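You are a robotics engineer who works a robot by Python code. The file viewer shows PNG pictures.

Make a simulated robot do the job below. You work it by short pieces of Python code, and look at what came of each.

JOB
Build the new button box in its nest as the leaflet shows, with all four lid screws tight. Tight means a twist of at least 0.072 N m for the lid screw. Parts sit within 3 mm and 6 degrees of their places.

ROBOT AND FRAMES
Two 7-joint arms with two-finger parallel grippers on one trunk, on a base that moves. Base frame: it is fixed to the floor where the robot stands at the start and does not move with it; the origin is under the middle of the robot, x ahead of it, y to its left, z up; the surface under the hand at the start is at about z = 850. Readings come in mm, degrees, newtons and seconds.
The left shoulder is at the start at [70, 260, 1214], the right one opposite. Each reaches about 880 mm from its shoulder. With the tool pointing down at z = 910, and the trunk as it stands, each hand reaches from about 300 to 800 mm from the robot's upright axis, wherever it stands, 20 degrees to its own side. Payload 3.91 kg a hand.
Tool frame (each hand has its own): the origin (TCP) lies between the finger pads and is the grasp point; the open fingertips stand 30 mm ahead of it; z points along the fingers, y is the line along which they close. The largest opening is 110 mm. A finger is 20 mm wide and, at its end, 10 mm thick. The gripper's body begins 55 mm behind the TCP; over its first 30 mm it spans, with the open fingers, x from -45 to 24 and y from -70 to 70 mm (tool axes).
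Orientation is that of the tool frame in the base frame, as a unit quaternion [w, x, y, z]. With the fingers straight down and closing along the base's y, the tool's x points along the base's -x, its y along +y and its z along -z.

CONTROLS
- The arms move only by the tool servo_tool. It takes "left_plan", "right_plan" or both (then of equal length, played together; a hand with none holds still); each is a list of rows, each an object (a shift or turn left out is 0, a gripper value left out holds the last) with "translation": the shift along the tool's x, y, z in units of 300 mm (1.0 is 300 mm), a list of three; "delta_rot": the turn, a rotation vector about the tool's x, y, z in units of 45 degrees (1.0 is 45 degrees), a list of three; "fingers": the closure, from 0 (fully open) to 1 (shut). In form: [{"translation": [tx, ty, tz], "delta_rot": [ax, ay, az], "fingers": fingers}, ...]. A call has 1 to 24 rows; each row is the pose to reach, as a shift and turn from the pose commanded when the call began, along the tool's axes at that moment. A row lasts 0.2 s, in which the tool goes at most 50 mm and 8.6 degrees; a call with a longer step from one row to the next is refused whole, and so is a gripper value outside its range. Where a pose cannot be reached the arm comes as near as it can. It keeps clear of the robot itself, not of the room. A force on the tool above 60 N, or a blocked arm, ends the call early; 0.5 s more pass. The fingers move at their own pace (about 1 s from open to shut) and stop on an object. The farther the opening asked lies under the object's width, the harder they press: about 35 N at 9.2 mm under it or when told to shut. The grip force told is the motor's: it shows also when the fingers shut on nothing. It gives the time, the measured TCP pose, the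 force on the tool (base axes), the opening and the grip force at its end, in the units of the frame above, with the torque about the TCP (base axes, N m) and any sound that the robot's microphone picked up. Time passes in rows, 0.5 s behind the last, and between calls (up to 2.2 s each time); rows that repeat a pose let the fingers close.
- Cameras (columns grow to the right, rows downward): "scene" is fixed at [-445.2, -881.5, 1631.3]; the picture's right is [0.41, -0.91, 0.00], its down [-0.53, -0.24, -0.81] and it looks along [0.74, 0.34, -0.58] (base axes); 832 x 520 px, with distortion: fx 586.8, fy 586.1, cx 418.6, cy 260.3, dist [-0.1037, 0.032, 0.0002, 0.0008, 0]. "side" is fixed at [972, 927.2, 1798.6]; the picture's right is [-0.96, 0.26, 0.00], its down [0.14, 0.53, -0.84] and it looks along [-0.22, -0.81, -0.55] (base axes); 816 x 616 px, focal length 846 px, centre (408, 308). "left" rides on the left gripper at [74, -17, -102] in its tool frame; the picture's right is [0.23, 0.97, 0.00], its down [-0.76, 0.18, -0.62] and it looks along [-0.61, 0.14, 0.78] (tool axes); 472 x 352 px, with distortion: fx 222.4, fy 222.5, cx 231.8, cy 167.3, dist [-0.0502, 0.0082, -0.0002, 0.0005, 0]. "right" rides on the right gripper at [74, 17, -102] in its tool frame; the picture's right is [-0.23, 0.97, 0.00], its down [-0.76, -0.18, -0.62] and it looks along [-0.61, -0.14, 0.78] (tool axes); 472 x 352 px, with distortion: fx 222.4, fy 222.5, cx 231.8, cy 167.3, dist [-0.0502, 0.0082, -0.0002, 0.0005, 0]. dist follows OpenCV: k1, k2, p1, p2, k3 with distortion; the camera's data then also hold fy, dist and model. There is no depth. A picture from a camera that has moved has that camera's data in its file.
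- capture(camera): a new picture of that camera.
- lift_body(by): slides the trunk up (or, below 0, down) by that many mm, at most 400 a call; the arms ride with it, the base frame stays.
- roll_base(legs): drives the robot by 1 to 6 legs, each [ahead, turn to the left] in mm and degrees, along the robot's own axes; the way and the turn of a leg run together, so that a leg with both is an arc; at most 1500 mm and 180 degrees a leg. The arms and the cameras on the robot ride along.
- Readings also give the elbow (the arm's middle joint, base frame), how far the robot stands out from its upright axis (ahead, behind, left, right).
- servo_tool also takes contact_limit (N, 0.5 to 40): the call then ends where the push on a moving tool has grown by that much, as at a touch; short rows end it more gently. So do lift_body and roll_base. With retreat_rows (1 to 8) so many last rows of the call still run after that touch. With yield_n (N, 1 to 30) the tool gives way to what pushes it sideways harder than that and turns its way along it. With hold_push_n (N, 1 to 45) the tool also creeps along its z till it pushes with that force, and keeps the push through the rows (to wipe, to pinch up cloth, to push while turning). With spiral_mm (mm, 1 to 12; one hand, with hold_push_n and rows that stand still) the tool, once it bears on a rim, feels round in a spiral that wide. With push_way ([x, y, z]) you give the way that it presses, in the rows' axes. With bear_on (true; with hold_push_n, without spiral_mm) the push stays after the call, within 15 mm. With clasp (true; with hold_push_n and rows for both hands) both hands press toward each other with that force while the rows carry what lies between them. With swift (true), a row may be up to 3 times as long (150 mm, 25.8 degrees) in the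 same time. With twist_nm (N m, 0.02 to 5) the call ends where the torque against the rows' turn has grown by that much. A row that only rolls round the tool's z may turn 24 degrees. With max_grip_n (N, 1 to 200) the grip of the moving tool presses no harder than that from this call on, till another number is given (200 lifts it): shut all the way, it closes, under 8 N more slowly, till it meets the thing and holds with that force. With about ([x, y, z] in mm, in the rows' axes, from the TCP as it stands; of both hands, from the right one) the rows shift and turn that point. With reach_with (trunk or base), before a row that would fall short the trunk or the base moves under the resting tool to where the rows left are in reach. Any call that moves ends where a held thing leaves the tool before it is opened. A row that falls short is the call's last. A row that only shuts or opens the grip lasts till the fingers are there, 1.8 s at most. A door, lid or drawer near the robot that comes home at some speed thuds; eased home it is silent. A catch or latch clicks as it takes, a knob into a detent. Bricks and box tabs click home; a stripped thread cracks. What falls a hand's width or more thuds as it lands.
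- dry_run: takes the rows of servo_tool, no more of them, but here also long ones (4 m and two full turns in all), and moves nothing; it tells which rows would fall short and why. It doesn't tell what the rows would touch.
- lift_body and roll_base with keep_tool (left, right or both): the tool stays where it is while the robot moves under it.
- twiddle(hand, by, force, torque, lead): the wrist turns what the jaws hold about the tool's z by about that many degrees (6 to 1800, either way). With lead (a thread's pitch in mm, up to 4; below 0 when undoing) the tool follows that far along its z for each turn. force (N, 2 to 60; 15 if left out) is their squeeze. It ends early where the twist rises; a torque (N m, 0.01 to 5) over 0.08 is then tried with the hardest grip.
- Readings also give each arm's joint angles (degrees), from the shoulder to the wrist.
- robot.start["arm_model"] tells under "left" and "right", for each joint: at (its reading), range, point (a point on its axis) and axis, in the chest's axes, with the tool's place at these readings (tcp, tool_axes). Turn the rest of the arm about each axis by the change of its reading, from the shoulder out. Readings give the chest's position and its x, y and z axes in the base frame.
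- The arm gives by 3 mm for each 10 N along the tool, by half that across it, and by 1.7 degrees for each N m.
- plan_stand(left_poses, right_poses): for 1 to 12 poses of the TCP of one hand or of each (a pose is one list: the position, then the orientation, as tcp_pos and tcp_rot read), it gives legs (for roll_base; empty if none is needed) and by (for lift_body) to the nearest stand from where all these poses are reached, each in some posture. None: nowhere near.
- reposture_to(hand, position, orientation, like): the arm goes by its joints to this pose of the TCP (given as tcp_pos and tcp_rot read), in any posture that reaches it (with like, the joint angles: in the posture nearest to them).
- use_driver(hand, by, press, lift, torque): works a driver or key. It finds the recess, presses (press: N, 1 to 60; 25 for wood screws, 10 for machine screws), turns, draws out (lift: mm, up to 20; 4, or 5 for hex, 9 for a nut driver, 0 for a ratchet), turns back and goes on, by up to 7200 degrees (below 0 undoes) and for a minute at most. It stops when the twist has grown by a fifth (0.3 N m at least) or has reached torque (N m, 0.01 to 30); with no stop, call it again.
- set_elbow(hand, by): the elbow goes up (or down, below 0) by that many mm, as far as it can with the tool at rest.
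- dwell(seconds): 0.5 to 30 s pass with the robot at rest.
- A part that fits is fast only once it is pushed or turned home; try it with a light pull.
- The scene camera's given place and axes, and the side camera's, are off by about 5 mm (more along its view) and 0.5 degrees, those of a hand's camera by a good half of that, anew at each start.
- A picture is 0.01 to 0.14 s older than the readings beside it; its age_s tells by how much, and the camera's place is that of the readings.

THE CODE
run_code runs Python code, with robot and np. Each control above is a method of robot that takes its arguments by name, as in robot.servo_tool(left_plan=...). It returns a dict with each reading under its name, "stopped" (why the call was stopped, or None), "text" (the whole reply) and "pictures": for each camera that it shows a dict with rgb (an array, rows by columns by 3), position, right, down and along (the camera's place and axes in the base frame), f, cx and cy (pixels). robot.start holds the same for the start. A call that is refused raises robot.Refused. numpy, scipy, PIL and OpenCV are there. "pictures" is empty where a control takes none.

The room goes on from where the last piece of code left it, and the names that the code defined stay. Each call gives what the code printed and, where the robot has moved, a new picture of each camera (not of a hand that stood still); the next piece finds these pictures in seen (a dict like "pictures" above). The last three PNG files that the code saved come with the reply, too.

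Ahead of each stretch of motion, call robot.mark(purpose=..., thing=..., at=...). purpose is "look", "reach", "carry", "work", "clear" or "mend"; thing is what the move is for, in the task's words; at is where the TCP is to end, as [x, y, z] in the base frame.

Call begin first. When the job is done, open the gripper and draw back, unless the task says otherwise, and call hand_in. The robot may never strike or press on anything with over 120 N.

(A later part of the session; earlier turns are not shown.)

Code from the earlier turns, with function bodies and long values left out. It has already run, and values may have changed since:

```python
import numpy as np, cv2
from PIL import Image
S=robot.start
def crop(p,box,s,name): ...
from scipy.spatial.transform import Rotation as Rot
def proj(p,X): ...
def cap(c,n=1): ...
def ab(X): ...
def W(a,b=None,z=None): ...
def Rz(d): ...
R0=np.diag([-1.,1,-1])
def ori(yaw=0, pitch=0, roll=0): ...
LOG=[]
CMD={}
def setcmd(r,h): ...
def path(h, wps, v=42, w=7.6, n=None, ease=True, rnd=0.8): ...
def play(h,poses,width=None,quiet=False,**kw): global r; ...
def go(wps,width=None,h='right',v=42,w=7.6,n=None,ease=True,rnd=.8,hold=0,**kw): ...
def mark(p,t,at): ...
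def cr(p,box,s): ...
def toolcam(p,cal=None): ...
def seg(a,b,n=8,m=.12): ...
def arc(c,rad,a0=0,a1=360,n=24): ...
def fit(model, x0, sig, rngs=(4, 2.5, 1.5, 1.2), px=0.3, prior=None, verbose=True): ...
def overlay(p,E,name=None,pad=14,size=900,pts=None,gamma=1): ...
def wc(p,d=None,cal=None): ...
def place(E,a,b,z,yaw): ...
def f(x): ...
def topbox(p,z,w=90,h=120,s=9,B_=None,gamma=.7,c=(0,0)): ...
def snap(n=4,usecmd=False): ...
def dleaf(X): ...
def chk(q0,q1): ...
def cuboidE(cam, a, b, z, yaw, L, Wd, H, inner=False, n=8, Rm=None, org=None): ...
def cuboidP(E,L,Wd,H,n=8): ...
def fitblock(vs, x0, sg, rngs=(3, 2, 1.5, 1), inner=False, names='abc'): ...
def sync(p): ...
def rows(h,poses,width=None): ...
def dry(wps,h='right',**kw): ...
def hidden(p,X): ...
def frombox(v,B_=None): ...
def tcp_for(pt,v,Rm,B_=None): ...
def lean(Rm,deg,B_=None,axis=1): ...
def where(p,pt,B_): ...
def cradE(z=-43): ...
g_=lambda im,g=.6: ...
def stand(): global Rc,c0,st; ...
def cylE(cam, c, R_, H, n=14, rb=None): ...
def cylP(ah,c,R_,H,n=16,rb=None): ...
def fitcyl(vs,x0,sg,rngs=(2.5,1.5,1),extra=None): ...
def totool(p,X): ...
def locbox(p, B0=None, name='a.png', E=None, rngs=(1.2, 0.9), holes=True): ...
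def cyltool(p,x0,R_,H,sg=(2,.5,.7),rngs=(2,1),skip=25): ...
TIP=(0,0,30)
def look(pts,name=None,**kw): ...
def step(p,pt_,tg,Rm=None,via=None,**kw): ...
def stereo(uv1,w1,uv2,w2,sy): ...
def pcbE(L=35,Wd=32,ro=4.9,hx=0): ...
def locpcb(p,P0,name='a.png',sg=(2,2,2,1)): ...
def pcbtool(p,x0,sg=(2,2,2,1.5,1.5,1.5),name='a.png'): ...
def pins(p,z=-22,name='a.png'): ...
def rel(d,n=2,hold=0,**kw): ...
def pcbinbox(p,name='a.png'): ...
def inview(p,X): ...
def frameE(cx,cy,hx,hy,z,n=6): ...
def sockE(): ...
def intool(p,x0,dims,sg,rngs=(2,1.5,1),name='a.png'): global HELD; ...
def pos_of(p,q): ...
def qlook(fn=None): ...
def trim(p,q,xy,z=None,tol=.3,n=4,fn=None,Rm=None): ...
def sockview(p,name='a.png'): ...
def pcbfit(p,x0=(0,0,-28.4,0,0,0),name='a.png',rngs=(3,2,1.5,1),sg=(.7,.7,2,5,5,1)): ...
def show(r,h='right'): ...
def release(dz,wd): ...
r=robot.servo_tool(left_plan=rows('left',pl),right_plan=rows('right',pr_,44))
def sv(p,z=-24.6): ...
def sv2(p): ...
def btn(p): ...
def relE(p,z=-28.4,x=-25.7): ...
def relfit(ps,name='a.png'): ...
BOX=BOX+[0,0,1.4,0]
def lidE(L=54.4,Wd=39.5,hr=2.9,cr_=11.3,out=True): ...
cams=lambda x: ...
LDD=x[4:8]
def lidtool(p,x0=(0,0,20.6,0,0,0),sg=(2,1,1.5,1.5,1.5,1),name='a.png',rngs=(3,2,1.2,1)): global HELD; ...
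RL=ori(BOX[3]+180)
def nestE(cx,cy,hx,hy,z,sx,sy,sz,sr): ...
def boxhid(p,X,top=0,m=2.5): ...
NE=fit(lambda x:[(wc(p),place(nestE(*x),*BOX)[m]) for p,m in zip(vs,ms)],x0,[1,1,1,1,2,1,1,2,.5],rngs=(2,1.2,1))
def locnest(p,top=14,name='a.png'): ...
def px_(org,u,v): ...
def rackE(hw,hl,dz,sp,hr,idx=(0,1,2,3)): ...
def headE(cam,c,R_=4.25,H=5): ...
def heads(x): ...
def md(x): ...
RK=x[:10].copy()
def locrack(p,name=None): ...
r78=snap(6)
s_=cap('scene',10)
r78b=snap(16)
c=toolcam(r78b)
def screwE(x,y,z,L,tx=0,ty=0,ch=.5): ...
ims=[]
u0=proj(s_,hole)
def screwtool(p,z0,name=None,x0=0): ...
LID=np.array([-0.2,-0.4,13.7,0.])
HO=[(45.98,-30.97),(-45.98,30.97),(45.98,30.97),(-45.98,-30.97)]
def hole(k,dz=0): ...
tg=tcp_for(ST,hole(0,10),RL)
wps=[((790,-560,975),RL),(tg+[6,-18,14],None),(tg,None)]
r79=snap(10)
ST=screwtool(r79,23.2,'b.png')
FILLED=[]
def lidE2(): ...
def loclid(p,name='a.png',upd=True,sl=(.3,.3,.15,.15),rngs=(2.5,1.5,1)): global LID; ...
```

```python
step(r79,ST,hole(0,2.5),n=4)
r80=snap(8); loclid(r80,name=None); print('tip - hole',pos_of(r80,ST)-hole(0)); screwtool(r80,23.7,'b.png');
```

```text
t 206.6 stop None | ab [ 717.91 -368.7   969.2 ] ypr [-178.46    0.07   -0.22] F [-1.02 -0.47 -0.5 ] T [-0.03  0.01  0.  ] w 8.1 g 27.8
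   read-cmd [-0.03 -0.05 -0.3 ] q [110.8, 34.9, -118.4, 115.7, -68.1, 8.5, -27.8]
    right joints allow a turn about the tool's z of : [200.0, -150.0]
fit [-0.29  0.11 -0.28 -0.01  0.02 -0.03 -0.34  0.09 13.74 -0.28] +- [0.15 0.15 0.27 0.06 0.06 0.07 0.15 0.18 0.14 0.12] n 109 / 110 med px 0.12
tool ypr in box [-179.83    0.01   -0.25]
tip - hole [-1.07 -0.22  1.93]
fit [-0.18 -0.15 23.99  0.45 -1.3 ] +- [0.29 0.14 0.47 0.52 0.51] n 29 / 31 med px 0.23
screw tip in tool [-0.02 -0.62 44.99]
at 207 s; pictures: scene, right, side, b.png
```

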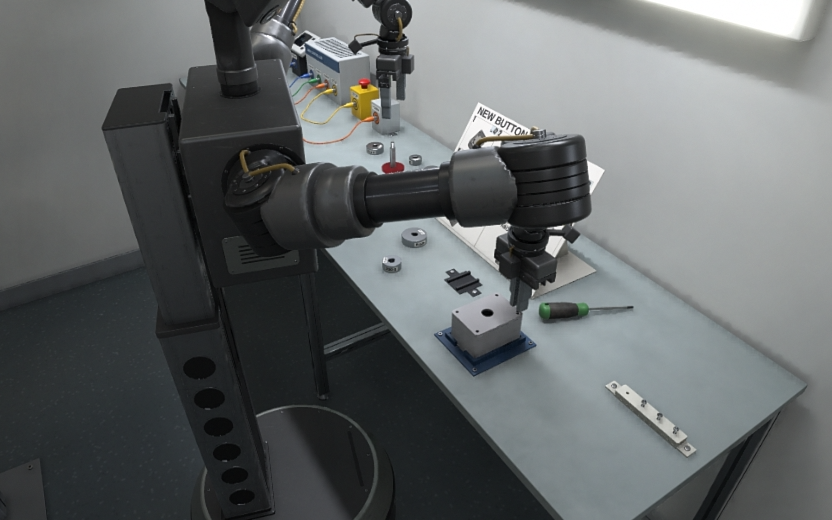

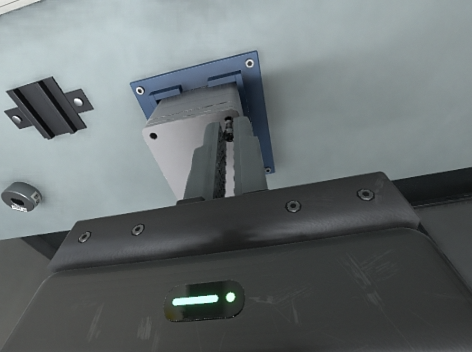

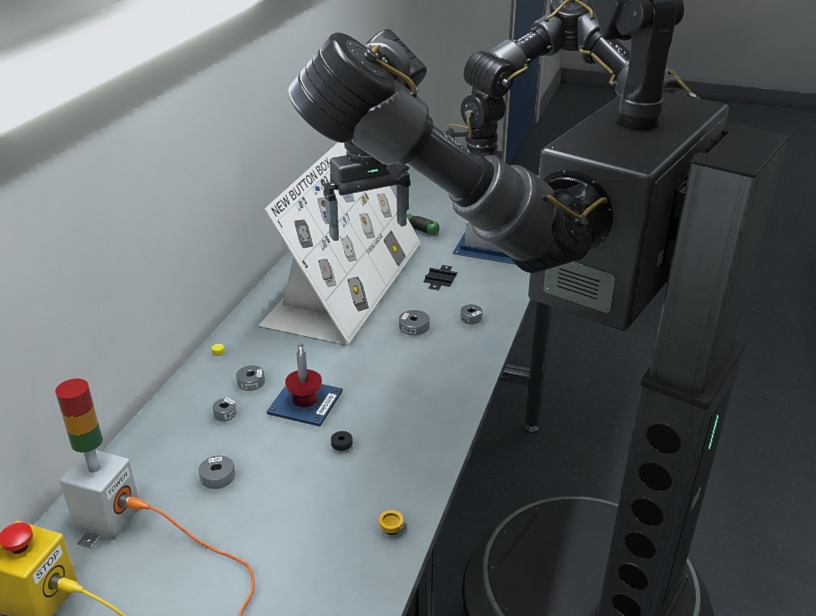

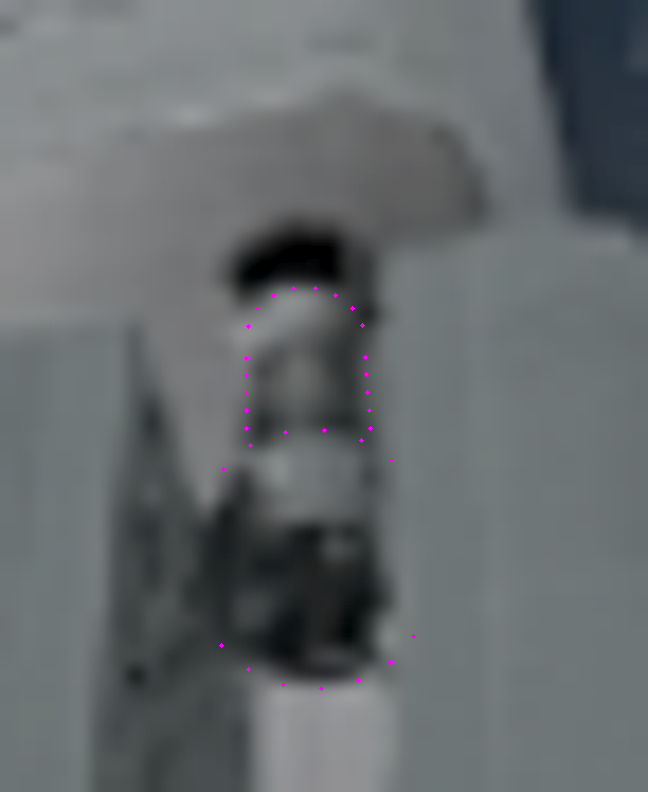

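```python
def insert(p,k,gain=.55,depth=(0,-1.2,-2.6,-4.5,-7,-9.5,-11.5,-13,-14.2,-15.4),lim=2.5):
    sync(p); Rm=p['pose'][1]; e=pos_of(p,ST)-hole(k); o=np.r_[e[:2]*(1-gain),0]
    zs=[e[2]*.8,e[2]*.45]+list(depth)
    return play('right',[(W(tcp_for(ST,hole(k,z)+o,Rm)),Rm) for z in zs],contact_limit=lim)
insert(r80,0)
r81=snap(8); loclid(r81,name=None); print('tip - hole',pos_of(r81,ST)-hole(0)); screwtool(r81,23.7,'b.png');
```

```text
t 209.7 stop None | ab [ 717.67 -368.01  951.6 ] ypr [-178.46    0.07   -0.22] F [-0.11  1.02  0.5 ] T [-0.01 -0.02  0.  ] w 8.1 g 27.5
   read-cmd [ 0.25  0.53 -0.03] q [108.6, 34.6, -118.8, 115.0, -67.2, 6.5, -28.2]
    right joints allow a turn about the tool's z of : [200.0, -150.0]
fit [-0.71  0.41  0.49  0.01 -0.01  0.01 -0.14  0.22 13.73 -0.31] +- [0.14 0.14 0.28 0.06 0.06 0.07 0.16 0.19 0.14 0.13] n 91 / 93 med px 0.10
tool ypr in box [-179.77   -0.09   -0.22]
tip - hole [ -0.37   0.39 -14.85]
fit [ 0.17 -0.1  24.13 -1.45  0.1 ] +- [0.29 0.16 0.48 0.66 0.56] n 21 / 31 med px 0.21
screw tip in tool [-0.37 -0.06 45.13]
at 210 s; pictures: scene, right, side, b.png
```

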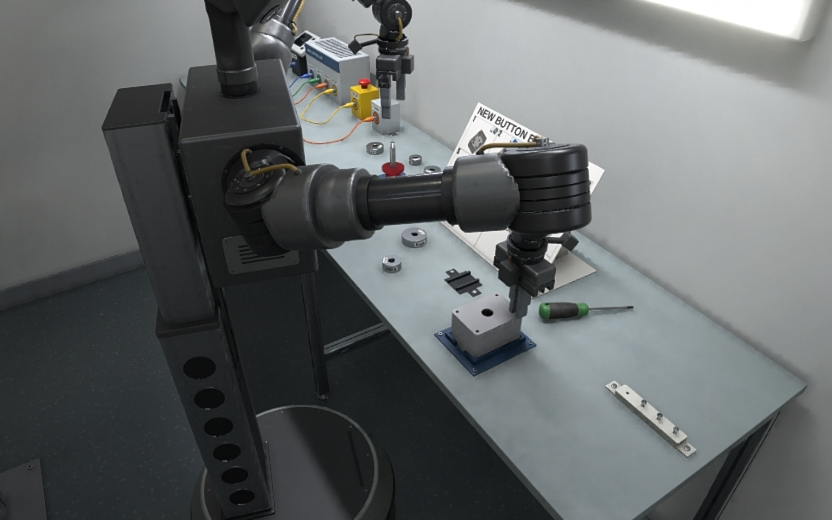

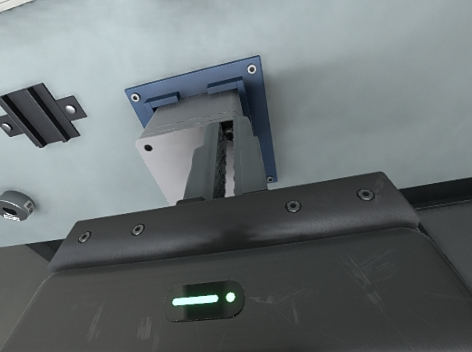

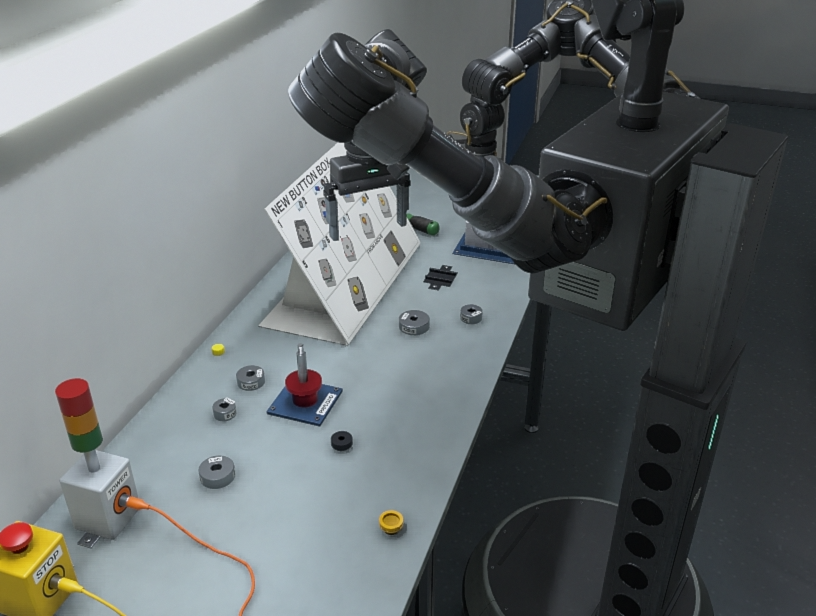

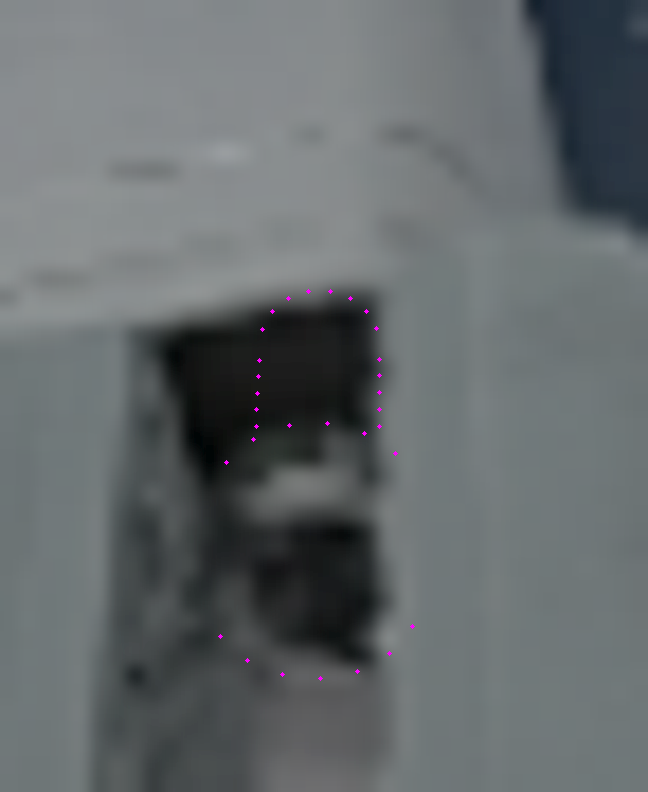

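```python
FILLED=[0]; HELD=((-3,-3,24),(3,3,30))
mark('work','lid screw 1',tcp_for(TIP,hole(0,1),RL))
sync(r81); Rm=r81['pose'][1]; p0=r81['pose'][0]; p1=W(tcp_for(TIP,np.r_[pos_of(r81,TIP)[:2],hole(0,1.6)[2]],Rm))
play('right',[(p0,Rm)]*2+[((p0+p1)/2,Rm),(p1,Rm)],16.5)
r82=snap(10); loclid(r82,name=None); print('fingertips - hole',pos_of(r82,TIP)-hole(0))
def headview(p,k,hs=(0,1,2),name='b.png'):
    c=wc(p); u0=proj(c,frombox(hole(k,3))).astype(int); lo=u0-(14,16); ims=[]
    for h in hs:
        im=g_(cr(p,(*lo,*(lo+(28,32))),14),.6).copy()
        if h is not None:
            for u in proj(c,np.vstack([headE(c,frombox(hole(k,5+h))),arc(frombox(hole(k,5+h)),2.2,n=10)])[:,0]): cv2.circle(im,tuple(int(round(v)) for v in (u-lo+.5)*14-.5),2,(255,0,255),-1)
        ims.append(im)
    im=np.hstack(ims)
    if name: Image.fromarray(im).save(name)
    return im
headview(r82,0);
```

```text
t 211.0 stop None | ab [ 718.63 -367.46  954.6 ] ypr [-178.46   -0.01   -0.36] F [ 0.03 -0.22 -0.9 ] T [-0.   -0.03 -0.01] w 16.0 g 0.1
   read-cmd [1.01 0.45 0.65] q [108.8, 34.7, -118.7, 115.0, -67.4, 6.7, -28.2]
    right joints allow a turn about the tool's z of : [200.0, -150.0]
fit [-0.35 -0.01 -0.82 -0.01  0.   -0.04 -0.11  0.2  13.72 -0.33] +- [0.14 0.14 0.29 0.06 0.06 0.07 0.16 0.19 0.14 0.13] n 92 / 92 med px 0.11
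tool ypr in box [-179.8    -0.07   -0.33]
fingertips - hole [-0.24 -0.42  1.8 ]
at 211 s; pictures: scene, right, side, b.png
```

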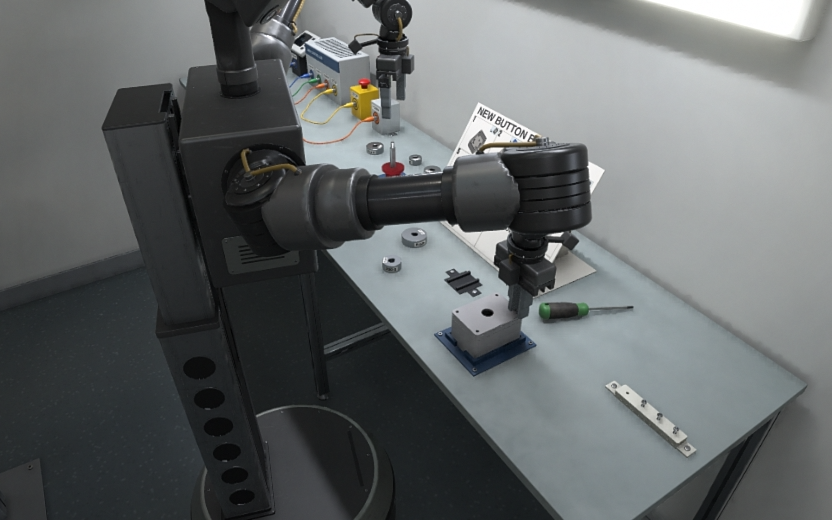

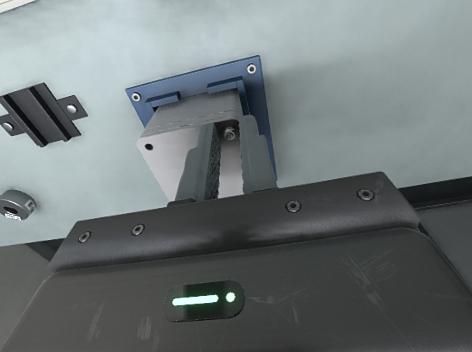

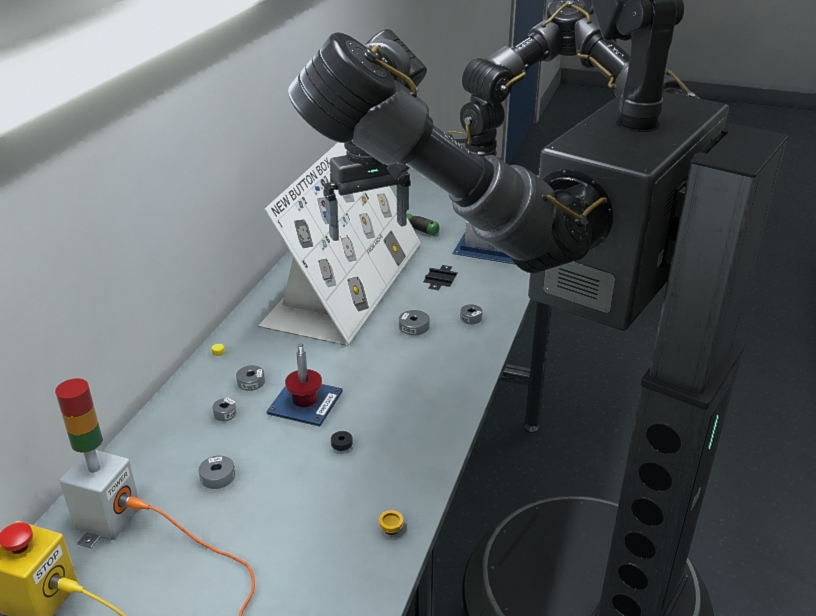

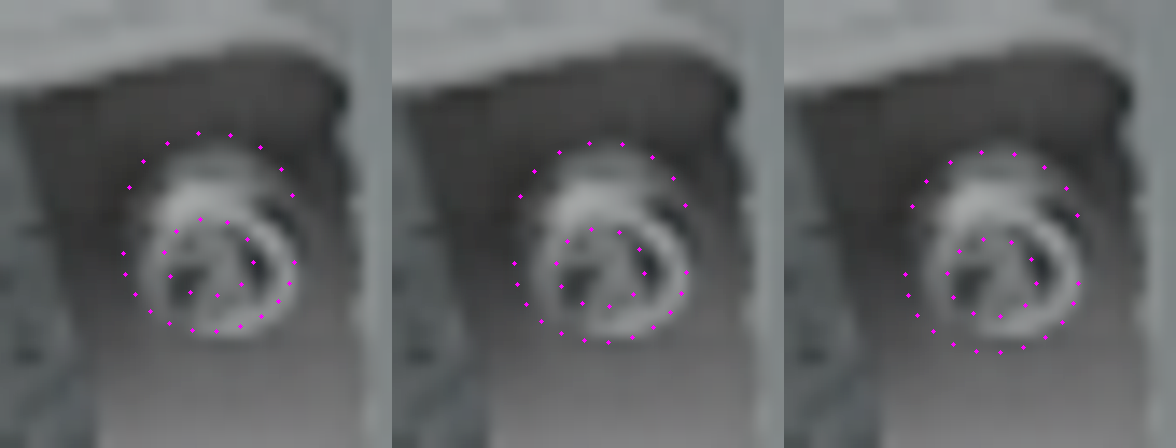

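```python
def twid(**kw):
    global r
    r=robot.twiddle(hand='right',**kw); LOG.append(r); setcmd(r,'right'); show(r); print('   q',r['right_joint angles'])
    for k in r:
        if k not in S: print('   ',k,':',r[k])
twid(by=810,force=18,torque=0.1,lead=0.8)
print(r['text'])
r83=snap(10); loclid(r83,name='a.png'); print('fingertips - hole',pos_of(r83,TIP)-hole(0)); headview(r83,0,(None,0,1));
```

```text
t 241.7 stop None | ab [ 718.21 -367.39  951.6 ] ypr [90.44 -0.37 -0.45] F [-0.67  0.26  0.9 ] T [ 0.02  0.02 -0.03] w 14.9 g 0.4
   q [96.3, 37.7, -98.6, 113.9, -83.7, 2.0, 60.9]
    left_mean force : [0.19, 0.09, -0.05]
    right_mean force : [-0.04, 0.36, 1.01]
    fingers rolled : 810.0
    strokes : 6
t: 241.7
left_tcp_pos: [718.0, -293.4, 1158.5]
left_tcp_rot: [0.002, 0.639, 0.769, 0.002]
left_contact_force: [0.0, 0.3, 0.6]
left_mean force: [0.19, 0.09, -0.05]
left_torque: [-0.02, 0.03, -0.02]
left_gripper_width: 109.8
left_finger_force: 0.0
left_joint angles: [146.0, 41.4, -119.2, 132.7, -70.6, 36.4, 146.9]
left_elbow: [794.3, -58.0, 1455.1]
right_tcp_pos: [377.6, -712.9, 951.6]
right_tcp_rot: [-0.001, -0.465, 0.885, -0.005]
right_contact_force: [-0.4, 0.6, 0.9]
right_mean force: [-0.04, 0.36, 1.01]
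right_torque: [0.03, 0.0, -0.03]
right_gripper_width: 14.9
right_finger_force: 0.4
right_joint angles: [96.3, 37.7, -98.6, 113.9, -83.7, 2.0, 60.9]
right_elbow: [152.4, -781.9, 1242.0]
trunk travel left (down, up): [-724.0, 216.0]
robot x, y, heading: [258.8, -184.2, -49.6]
stands out: [539.0, 284.0, 568.0, 536.0]
chest position: [259.2, -186.1, 1213.5]
chest axes: [[0.6489, -0.7609, -0.0001], [0.7609, 0.6489, -0.0001], [0.0002, 0.0, 1.0]]
fingers rolled: 810.0
strokes: 6
fit [ 0.45  0.24  0.13  0.04 -0.02 -0.04  0.59  0.86 13.72 -0.25] +- [0.14 0.14 0.21 0.06 0.06 0.07 0.14 0.14 0.14 0.12] n 111 / 118 med px 0.11
a.png origin [181  14] scale 4
tool ypr in box [89.14 -0.32 -0.54]
fingertips - hole [ 0.52 -0.7  -0.2 ]
at 242 s; pictures: scene, right, side, a.png, b.png
```

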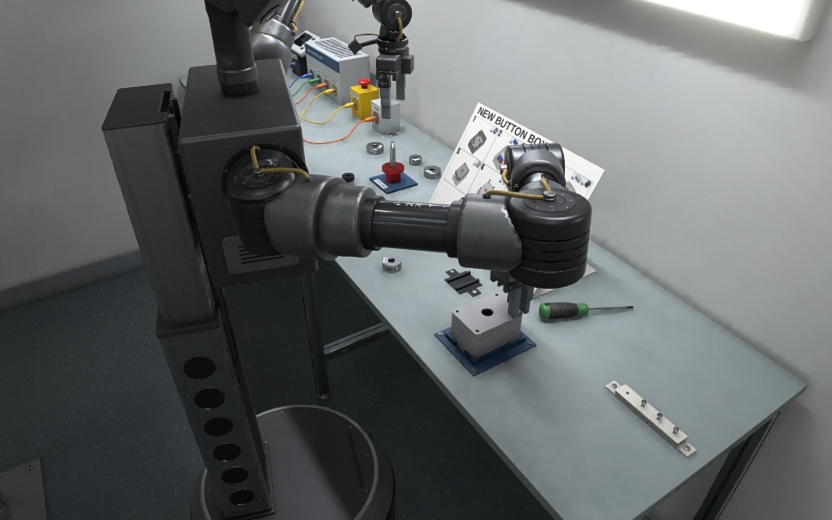

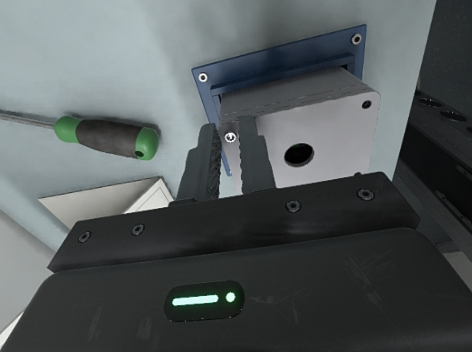

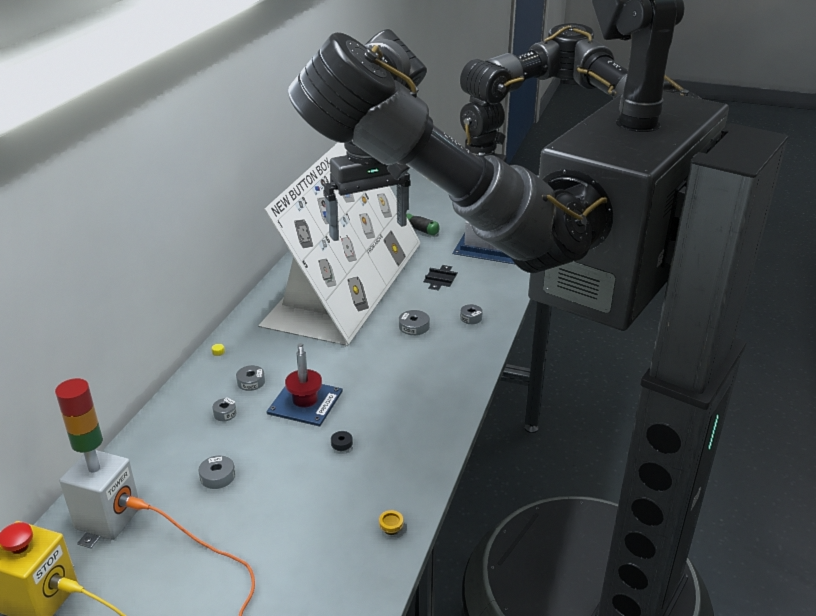

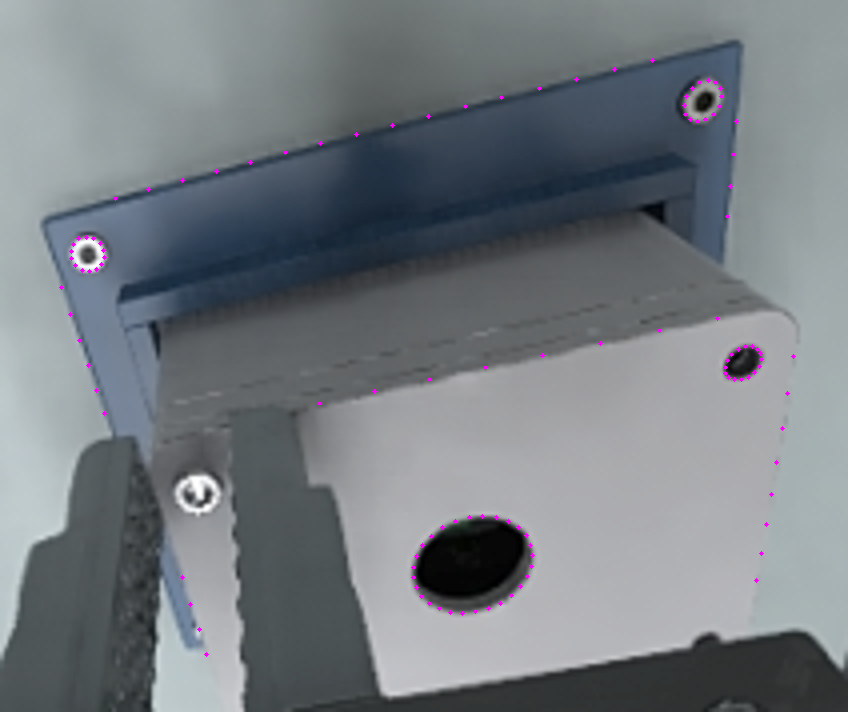

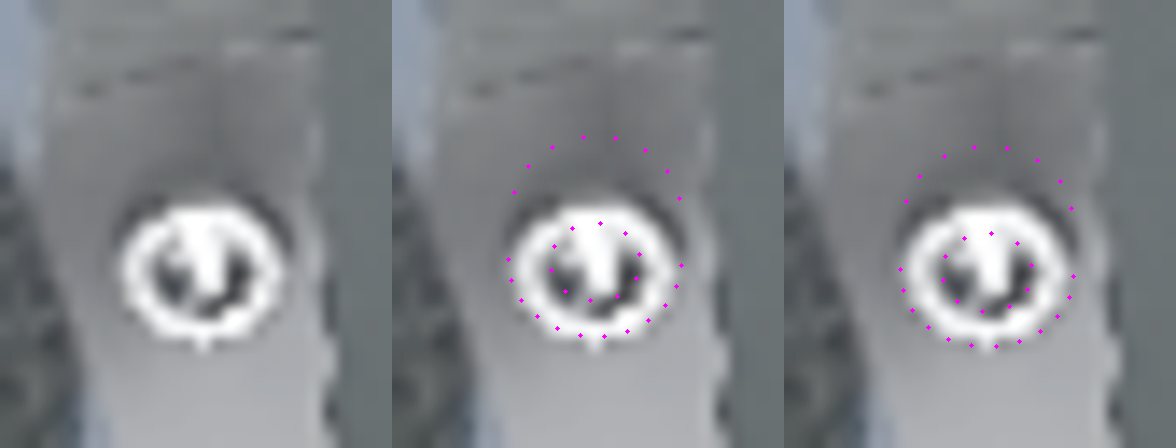

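```python
t=robot.capture(camera='right'); print({k:v for k,v in t.items() if k!='pictures'})
r83=snap(16); loclid(r83,name=None,sl=(.6,.6,.15,.3)); loclid(r83,name=None,sl=(.6,.6,.15,.3)); print('fingertips - hole',pos_of(r83,TIP)-hole(0))
c=wc(r83)
x=fit(lambda x:[(c,arc(frombox(hole(0,5)+[x[0],x[1],0]),x[2],n=24))],[0,.5,3.9],[1,1,.5],rngs=(1.5,1))
Image.fromarray(np.hstack([topbox(wc(p),18.7,24,24,22,c=tuple(hole(0)[:2].round())) for p in (r82,r83)])).save('a.png')
s_=cap('scene',12); crop(s_,(440,275,545,365),10,'c.png')
```

```text
{'stopped': None, 'text': 'taken', 'taken': ''}
fit [ 0.57  0.29  0.16  0.02  0.   -0.05  0.68  1.07 13.69 -0.11] +- [0.15 0.14 0.21 0.06 0.06 0.07 0.16 0.16 0.14 0.16] n 111 / 119 med px 0.10
tool ypr in box [89.13 -0.33 -0.51]
fit [ 0.   -0.05  0.    0.02  0.   -0.01  0.67  1.1  13.67 -0.06] +- [0.15 0.14 0.21 0.06 0.06 0.07 0.16 0.16 0.14 0.16] n 110 / 118 med px 0.10
tool ypr in box [89.12 -0.31 -0.51]
fingertips - hole [ 0.45 -1.09 -0.11]
fit [0.18 0.28 3.8 ] +- [0.06 0.07 0.05] n 24 / 24 med px 0.07
at 242 s; pictures: a.png, c.png
```

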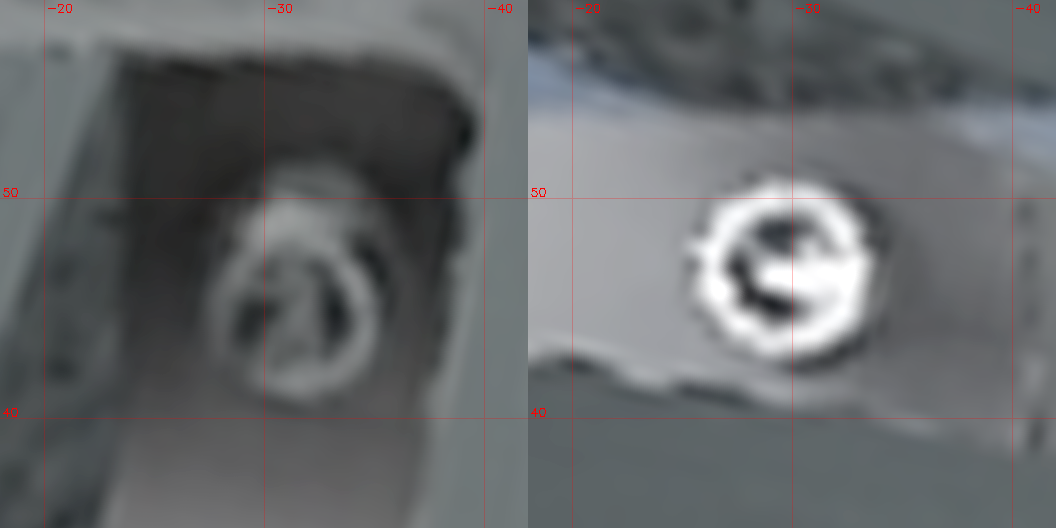

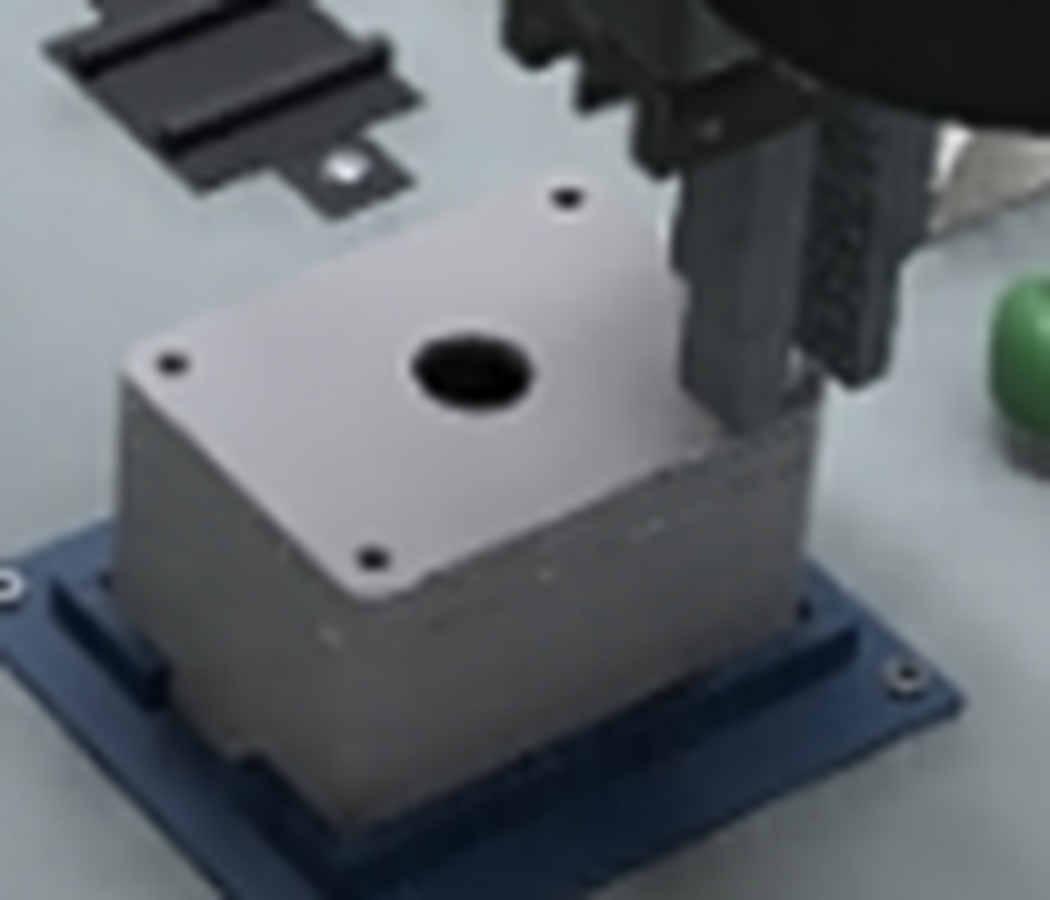

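```python
def turn(deg,stepd=6,dz=0,**kw):
    p0,Rm=CMD['right']; n=int(np.ceil(abs(deg)/stepd))
    ps=[(p0+Rm[:,2]*dz*(i+1)/n,Rm@Rz(deg*(i+1)/n)) for i in range(n)]
    return play('right',ps,**kw)
sync(r83); Rv=ori(90.4); p1=W(tcp_for(TIP,hole(0,0.7)+[0.3,-0.4,0],Rv))
play('right',[(p1,Rv)]*3,[None,0,0],max_grip_n=32)
r84=snap(8); loclid(r84,name=None); print('fingertips - hole',pos_of(r84,TIP)-hole(0))
turn(100,6,twist_nm=0.1)
r85=snap(8); loclid(r85,name=None); print('fingertips - hole',pos_of(r85,TIP)-hole(0))
Image.fromarray(np.hstack([topbox(wc(p),18.7,24,24,18,c=tuple(hole(0)[:2].round())) for p in (r83,r84,r85)])).save('a.png')
```

```text
t 242.6 stop None | ab [ 718.08 -368.59  953.1 ] ypr [90.44 -0.06 -0.36] F [1.19 0.22 0.4 ] T [-0.02 -0.03  0.  ] w 7.6 g 35.1
   read-cmd [-1.3  -1.74  0.11] q [97.1, 37.6, -100.0, 113.9, -82.5, 2.7, 60.9]
    left_mean force : [-0.36, -0.16, -0.5]
    right_mean force : [0.98, -0.86, 0.15]
    right joints allow a turn about the tool's z of : [110.0, -230.0]
fit [ 0.28  1.03 -0.67  0.02  0.03 -0.05  0.04  1.01 13.67 -0.07] +- [0.14 0.14 0.22 0.06 0.06 0.07 0.14 0.14 0.14 0.12] n 108 / 114 med px 0.10
tool ypr in box [89.11 -0.03 -0.23]
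fingertips - hole [ 0.18 -0.47  1.03]
t 246.4 stop None | ab [ 718.55 -368.74  952.8 ] ypr [-9.77 -0.09  0.21] F [0.36 0.01 0.5 ] T [0.02 0.02 0.  ] w 7.6 g 34.9
   read-cmd [-0.82 -1.9  -0.19] q [105.4, 35.7, -113.3, 114.3, -71.9, 5.8, 162.2]
    right joints allow a turn about the tool's z of : [10.0, -340.0]
fit [-0.49  0.22 -0.59 -0.03 -0.    0.03  0.06  0.23 13.64 -0.21] +- [0.31 0.19 0.24 0.06 0.06 0.11 0.29 0.17 0.15 0.12] n 70 / 127 med px 0.19
tool ypr in box [-11.09  -0.14   0.16]
fingertips - hole [-0.35 -0.2   0.24]
at 246 s; pictures: scene, right, side, a.png
```

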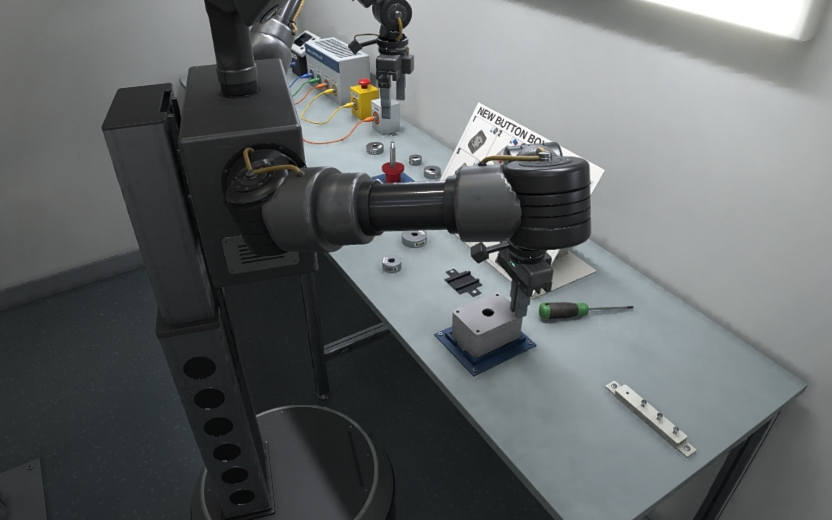

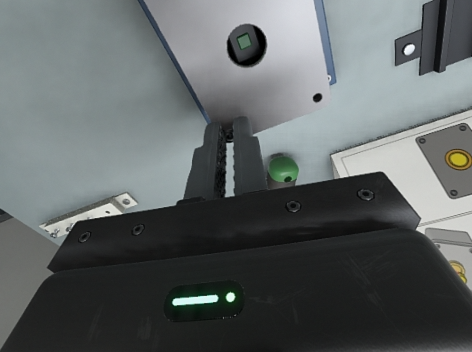

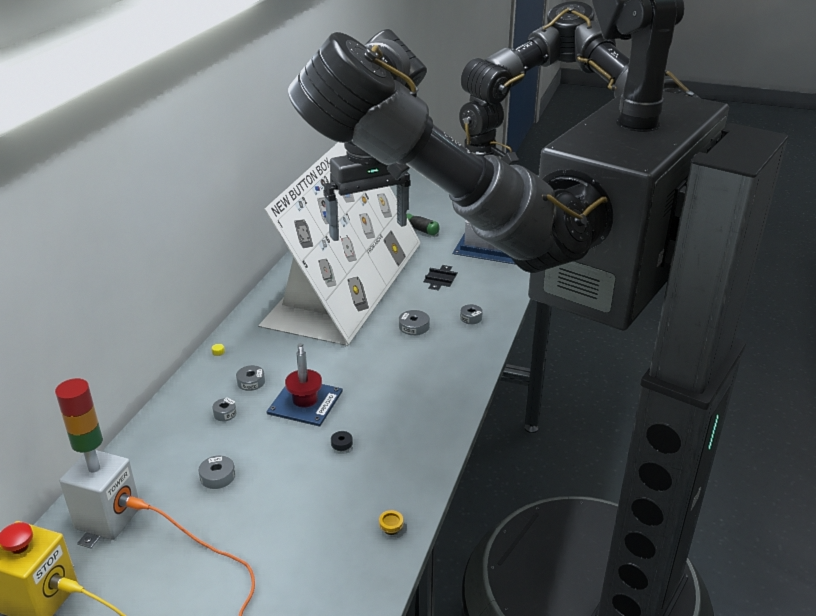

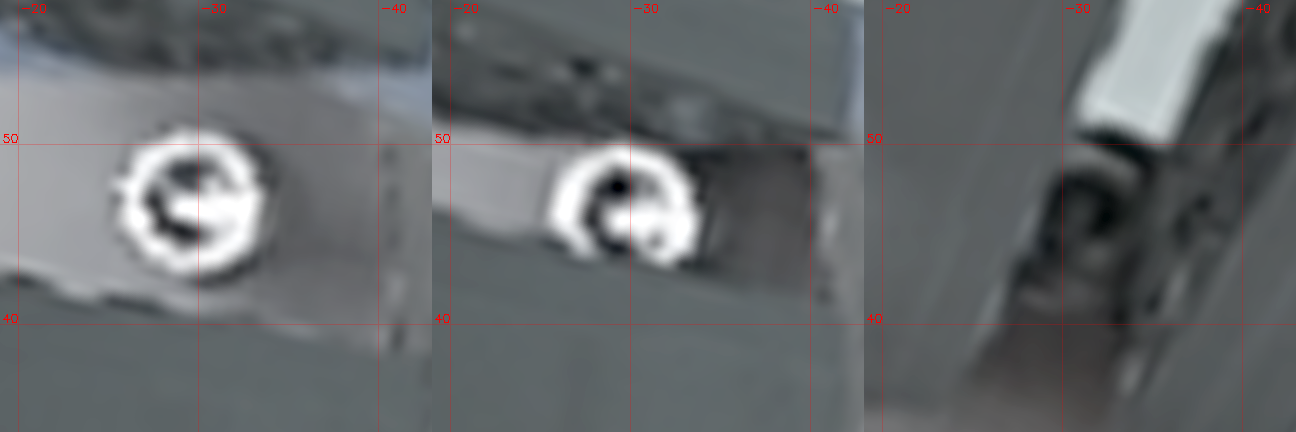

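```python
r85=snap(16); sA=cap('scene',12)
rel((0,0,2.5),n=2,hold=3,contact_limit=6)
r86=snap(16); sB=cap('scene',12)
def lidfree(p):
    # lid pose in the tool frame, tilt free
    c=wc(p); L0=lidE2(); wl=lambda E,l:place((E-[*HO[K],0])@Rot.from_euler('ZYX',l[3:6],degrees=True).as_matrix().T+l[:3],*BOX)
    l0=np.r_[hole(K),LID[3],0,0]; L0=L0[~hidden(p,wl(L0,l0)[:,0])]
    l=fit(lambda l:[(c,wl(L0,l))],l0,[1.5,1.5,2,.5,1,1],rngs=(3,2,1.2,1),px=.4); print('  fingertips - hole',pos_of(p,TIP)-l[:3])
K=0
lidfree(r85); lidfree(r86)
Image.fromarray(np.hstack([g_(cr(p,(190,10,340,160),4),.7) for p in (r85,r86)])).save('a.png')
Image.fromarray(np.hstack([g_(cr(p,(445,285,535,365),7),.7) for p in (sA,sB)])).save('b.png')
Image.fromarray(np.hstack([g_(cr(p,(212,112,248,150),16),.5) for p in (r85,r86)])).save('c.png')
```

```text
t 247.5 stop None | ab [ 718.5 -367.8  954.5] ypr [-9.67 -0.19  0.17] F [-1.83 -0.18 -3.4 ] T [0.02 0.05 0.02] w 7.6 g 35.1
   read-cmd [-0.87 -0.96 -0.99] q [105.6, 35.7, -113.2, 114.4, -72.1, 6.2, 162.1]
    left_mean force : [0.12, 0.56, -0.42]
    right_mean force : [-0.58, 1.7, -3.02]
    right joints allow a turn about the tool's z of : [10.0, -340.0]
fit [ 46.34 -31.16  14.65  -0.37  -0.01  -0.62] +- [0.1  0.07 0.34 0.1  0.31 0.36] n 63 / 111 med px 0.11
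  fingertips - hole [-0.28 -0.17 -0.19]
fit [ 45.93 -31.28  16.27   0.    -0.43  -0.69] +- [0.1  0.07 0.35 0.1  0.32 0.36] n 62 / 111 med px 0.10
  fingertips - hole [-0.34 -0.19 -0.09]
at 248 s; pictures: scene, side, a.png, b.png, c.png
```

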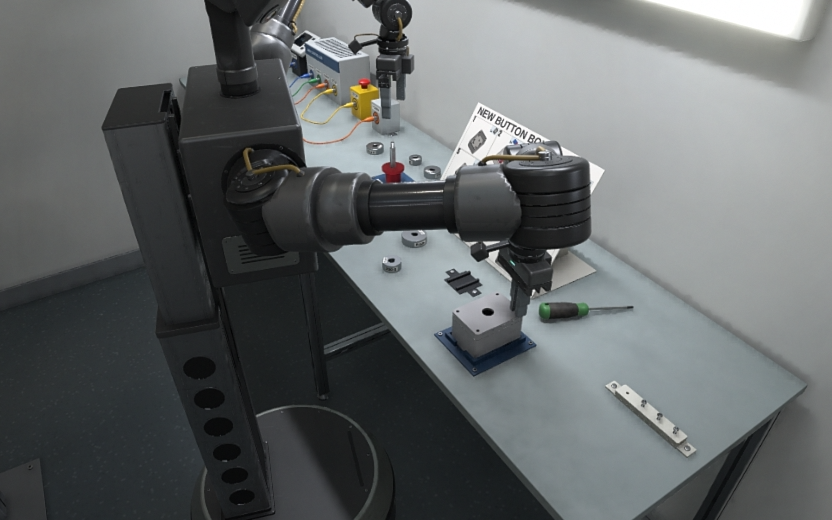

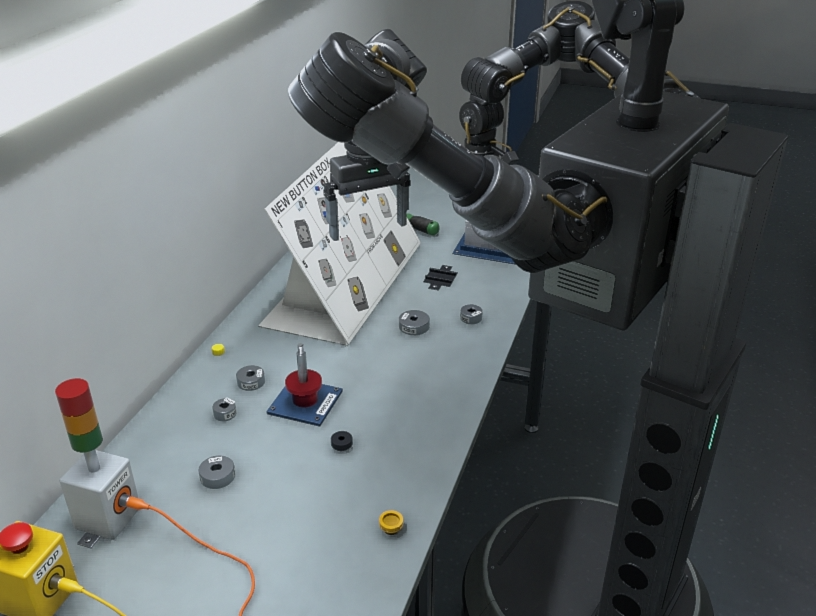

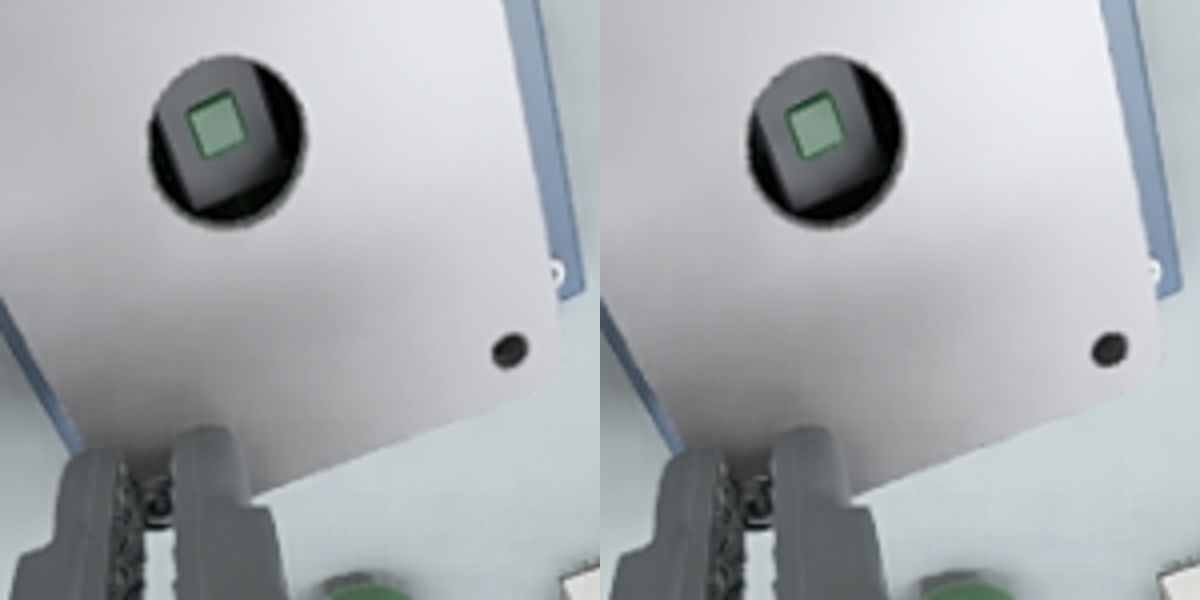

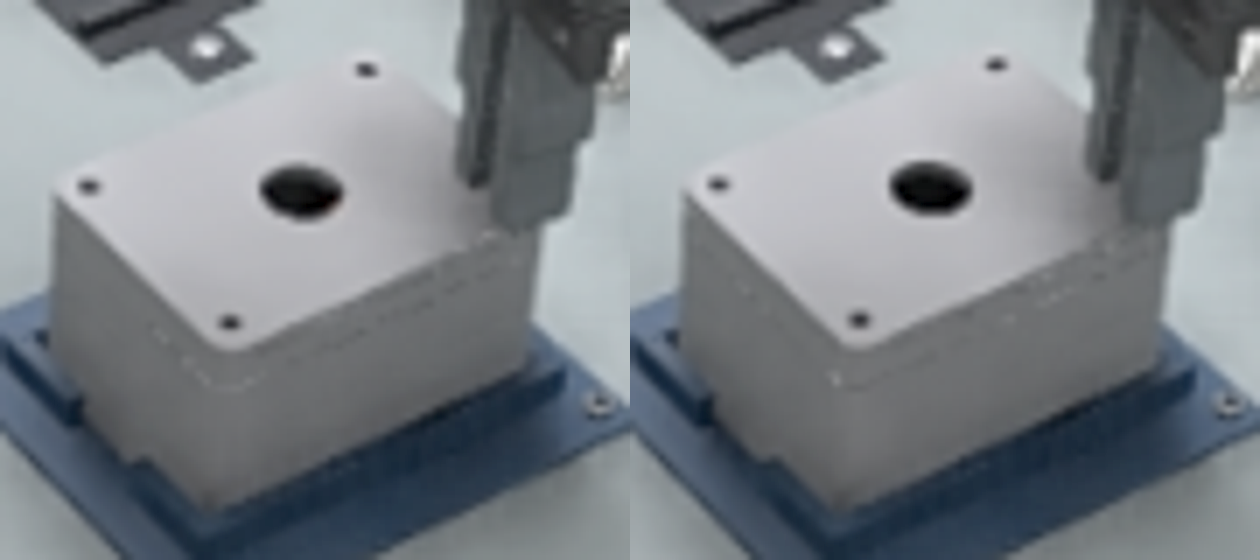

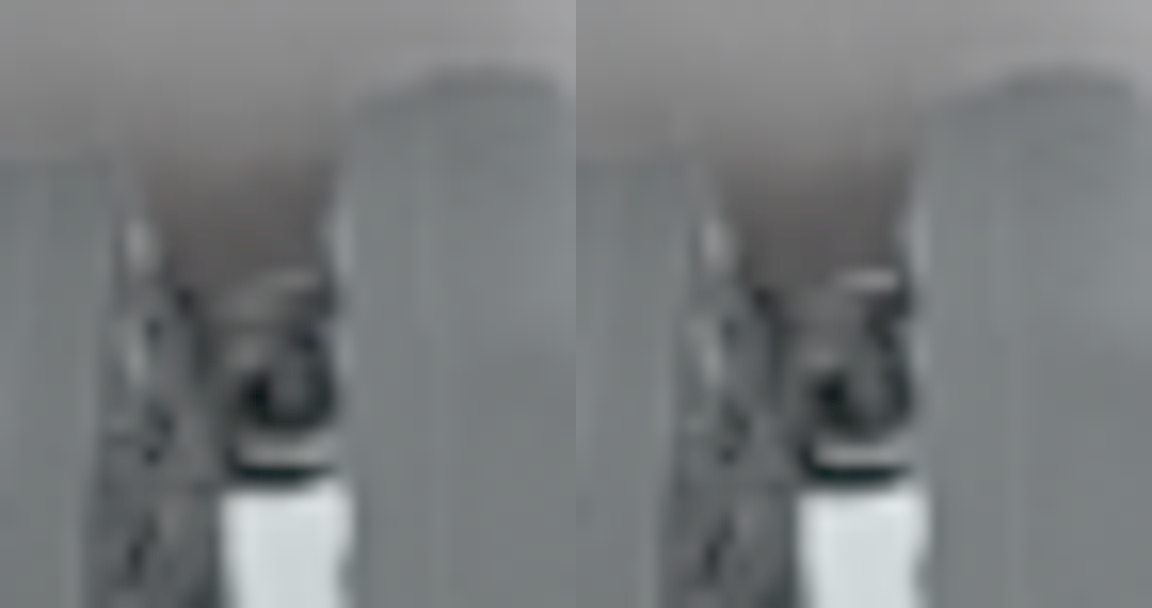

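```python
p0,Rm=CMD['right']; dn=np.array([0,0,1.])
play('right',[(p0-2.5*dn,Rm)]*3+[(p0-1.7*dn,Rm)],[None,None,16,16],quiet=True)
turn(-190,22)
r87=snap(12); loclid(r87,name=None,sl=(.6,.6,.15,.3)); print('fingertips - hole',pos_of(r87,TIP)-hole(0)); headview(r87,0,(None,0,1));
```

```text
t 251.4 stop None | ab [ 719.88 -367.33  954.3 ] ypr [-179.19   -0.04   -0.25] F [-0.08 -0.06 -1.  ] T [-0.03  0.03 -0.04] w 15.8 g 0.0
   read-cmd [ 0.51 -0.48  0.51] q [112.9, 32.4, -125.8, 115.2, -61.1, 8.0, -26.4]
    right joints allow a turn about the tool's z of : [200.0, -150.0]
fit [-0.09 -0.34  0.06 -0.01 -0.01 -0.05  0.99  0.02 13.6  -0.28] +- [0.15 0.15 0.31 0.06 0.06 0.08 0.19 0.26 0.15 0.21] n 91 / 91 med px 0.11
tool ypr in box [179.39  -0.1   -0.29]
fingertips - hole [0.05 0.69 2.35]
at 251 s; pictures: scene, right, side, b.png
```

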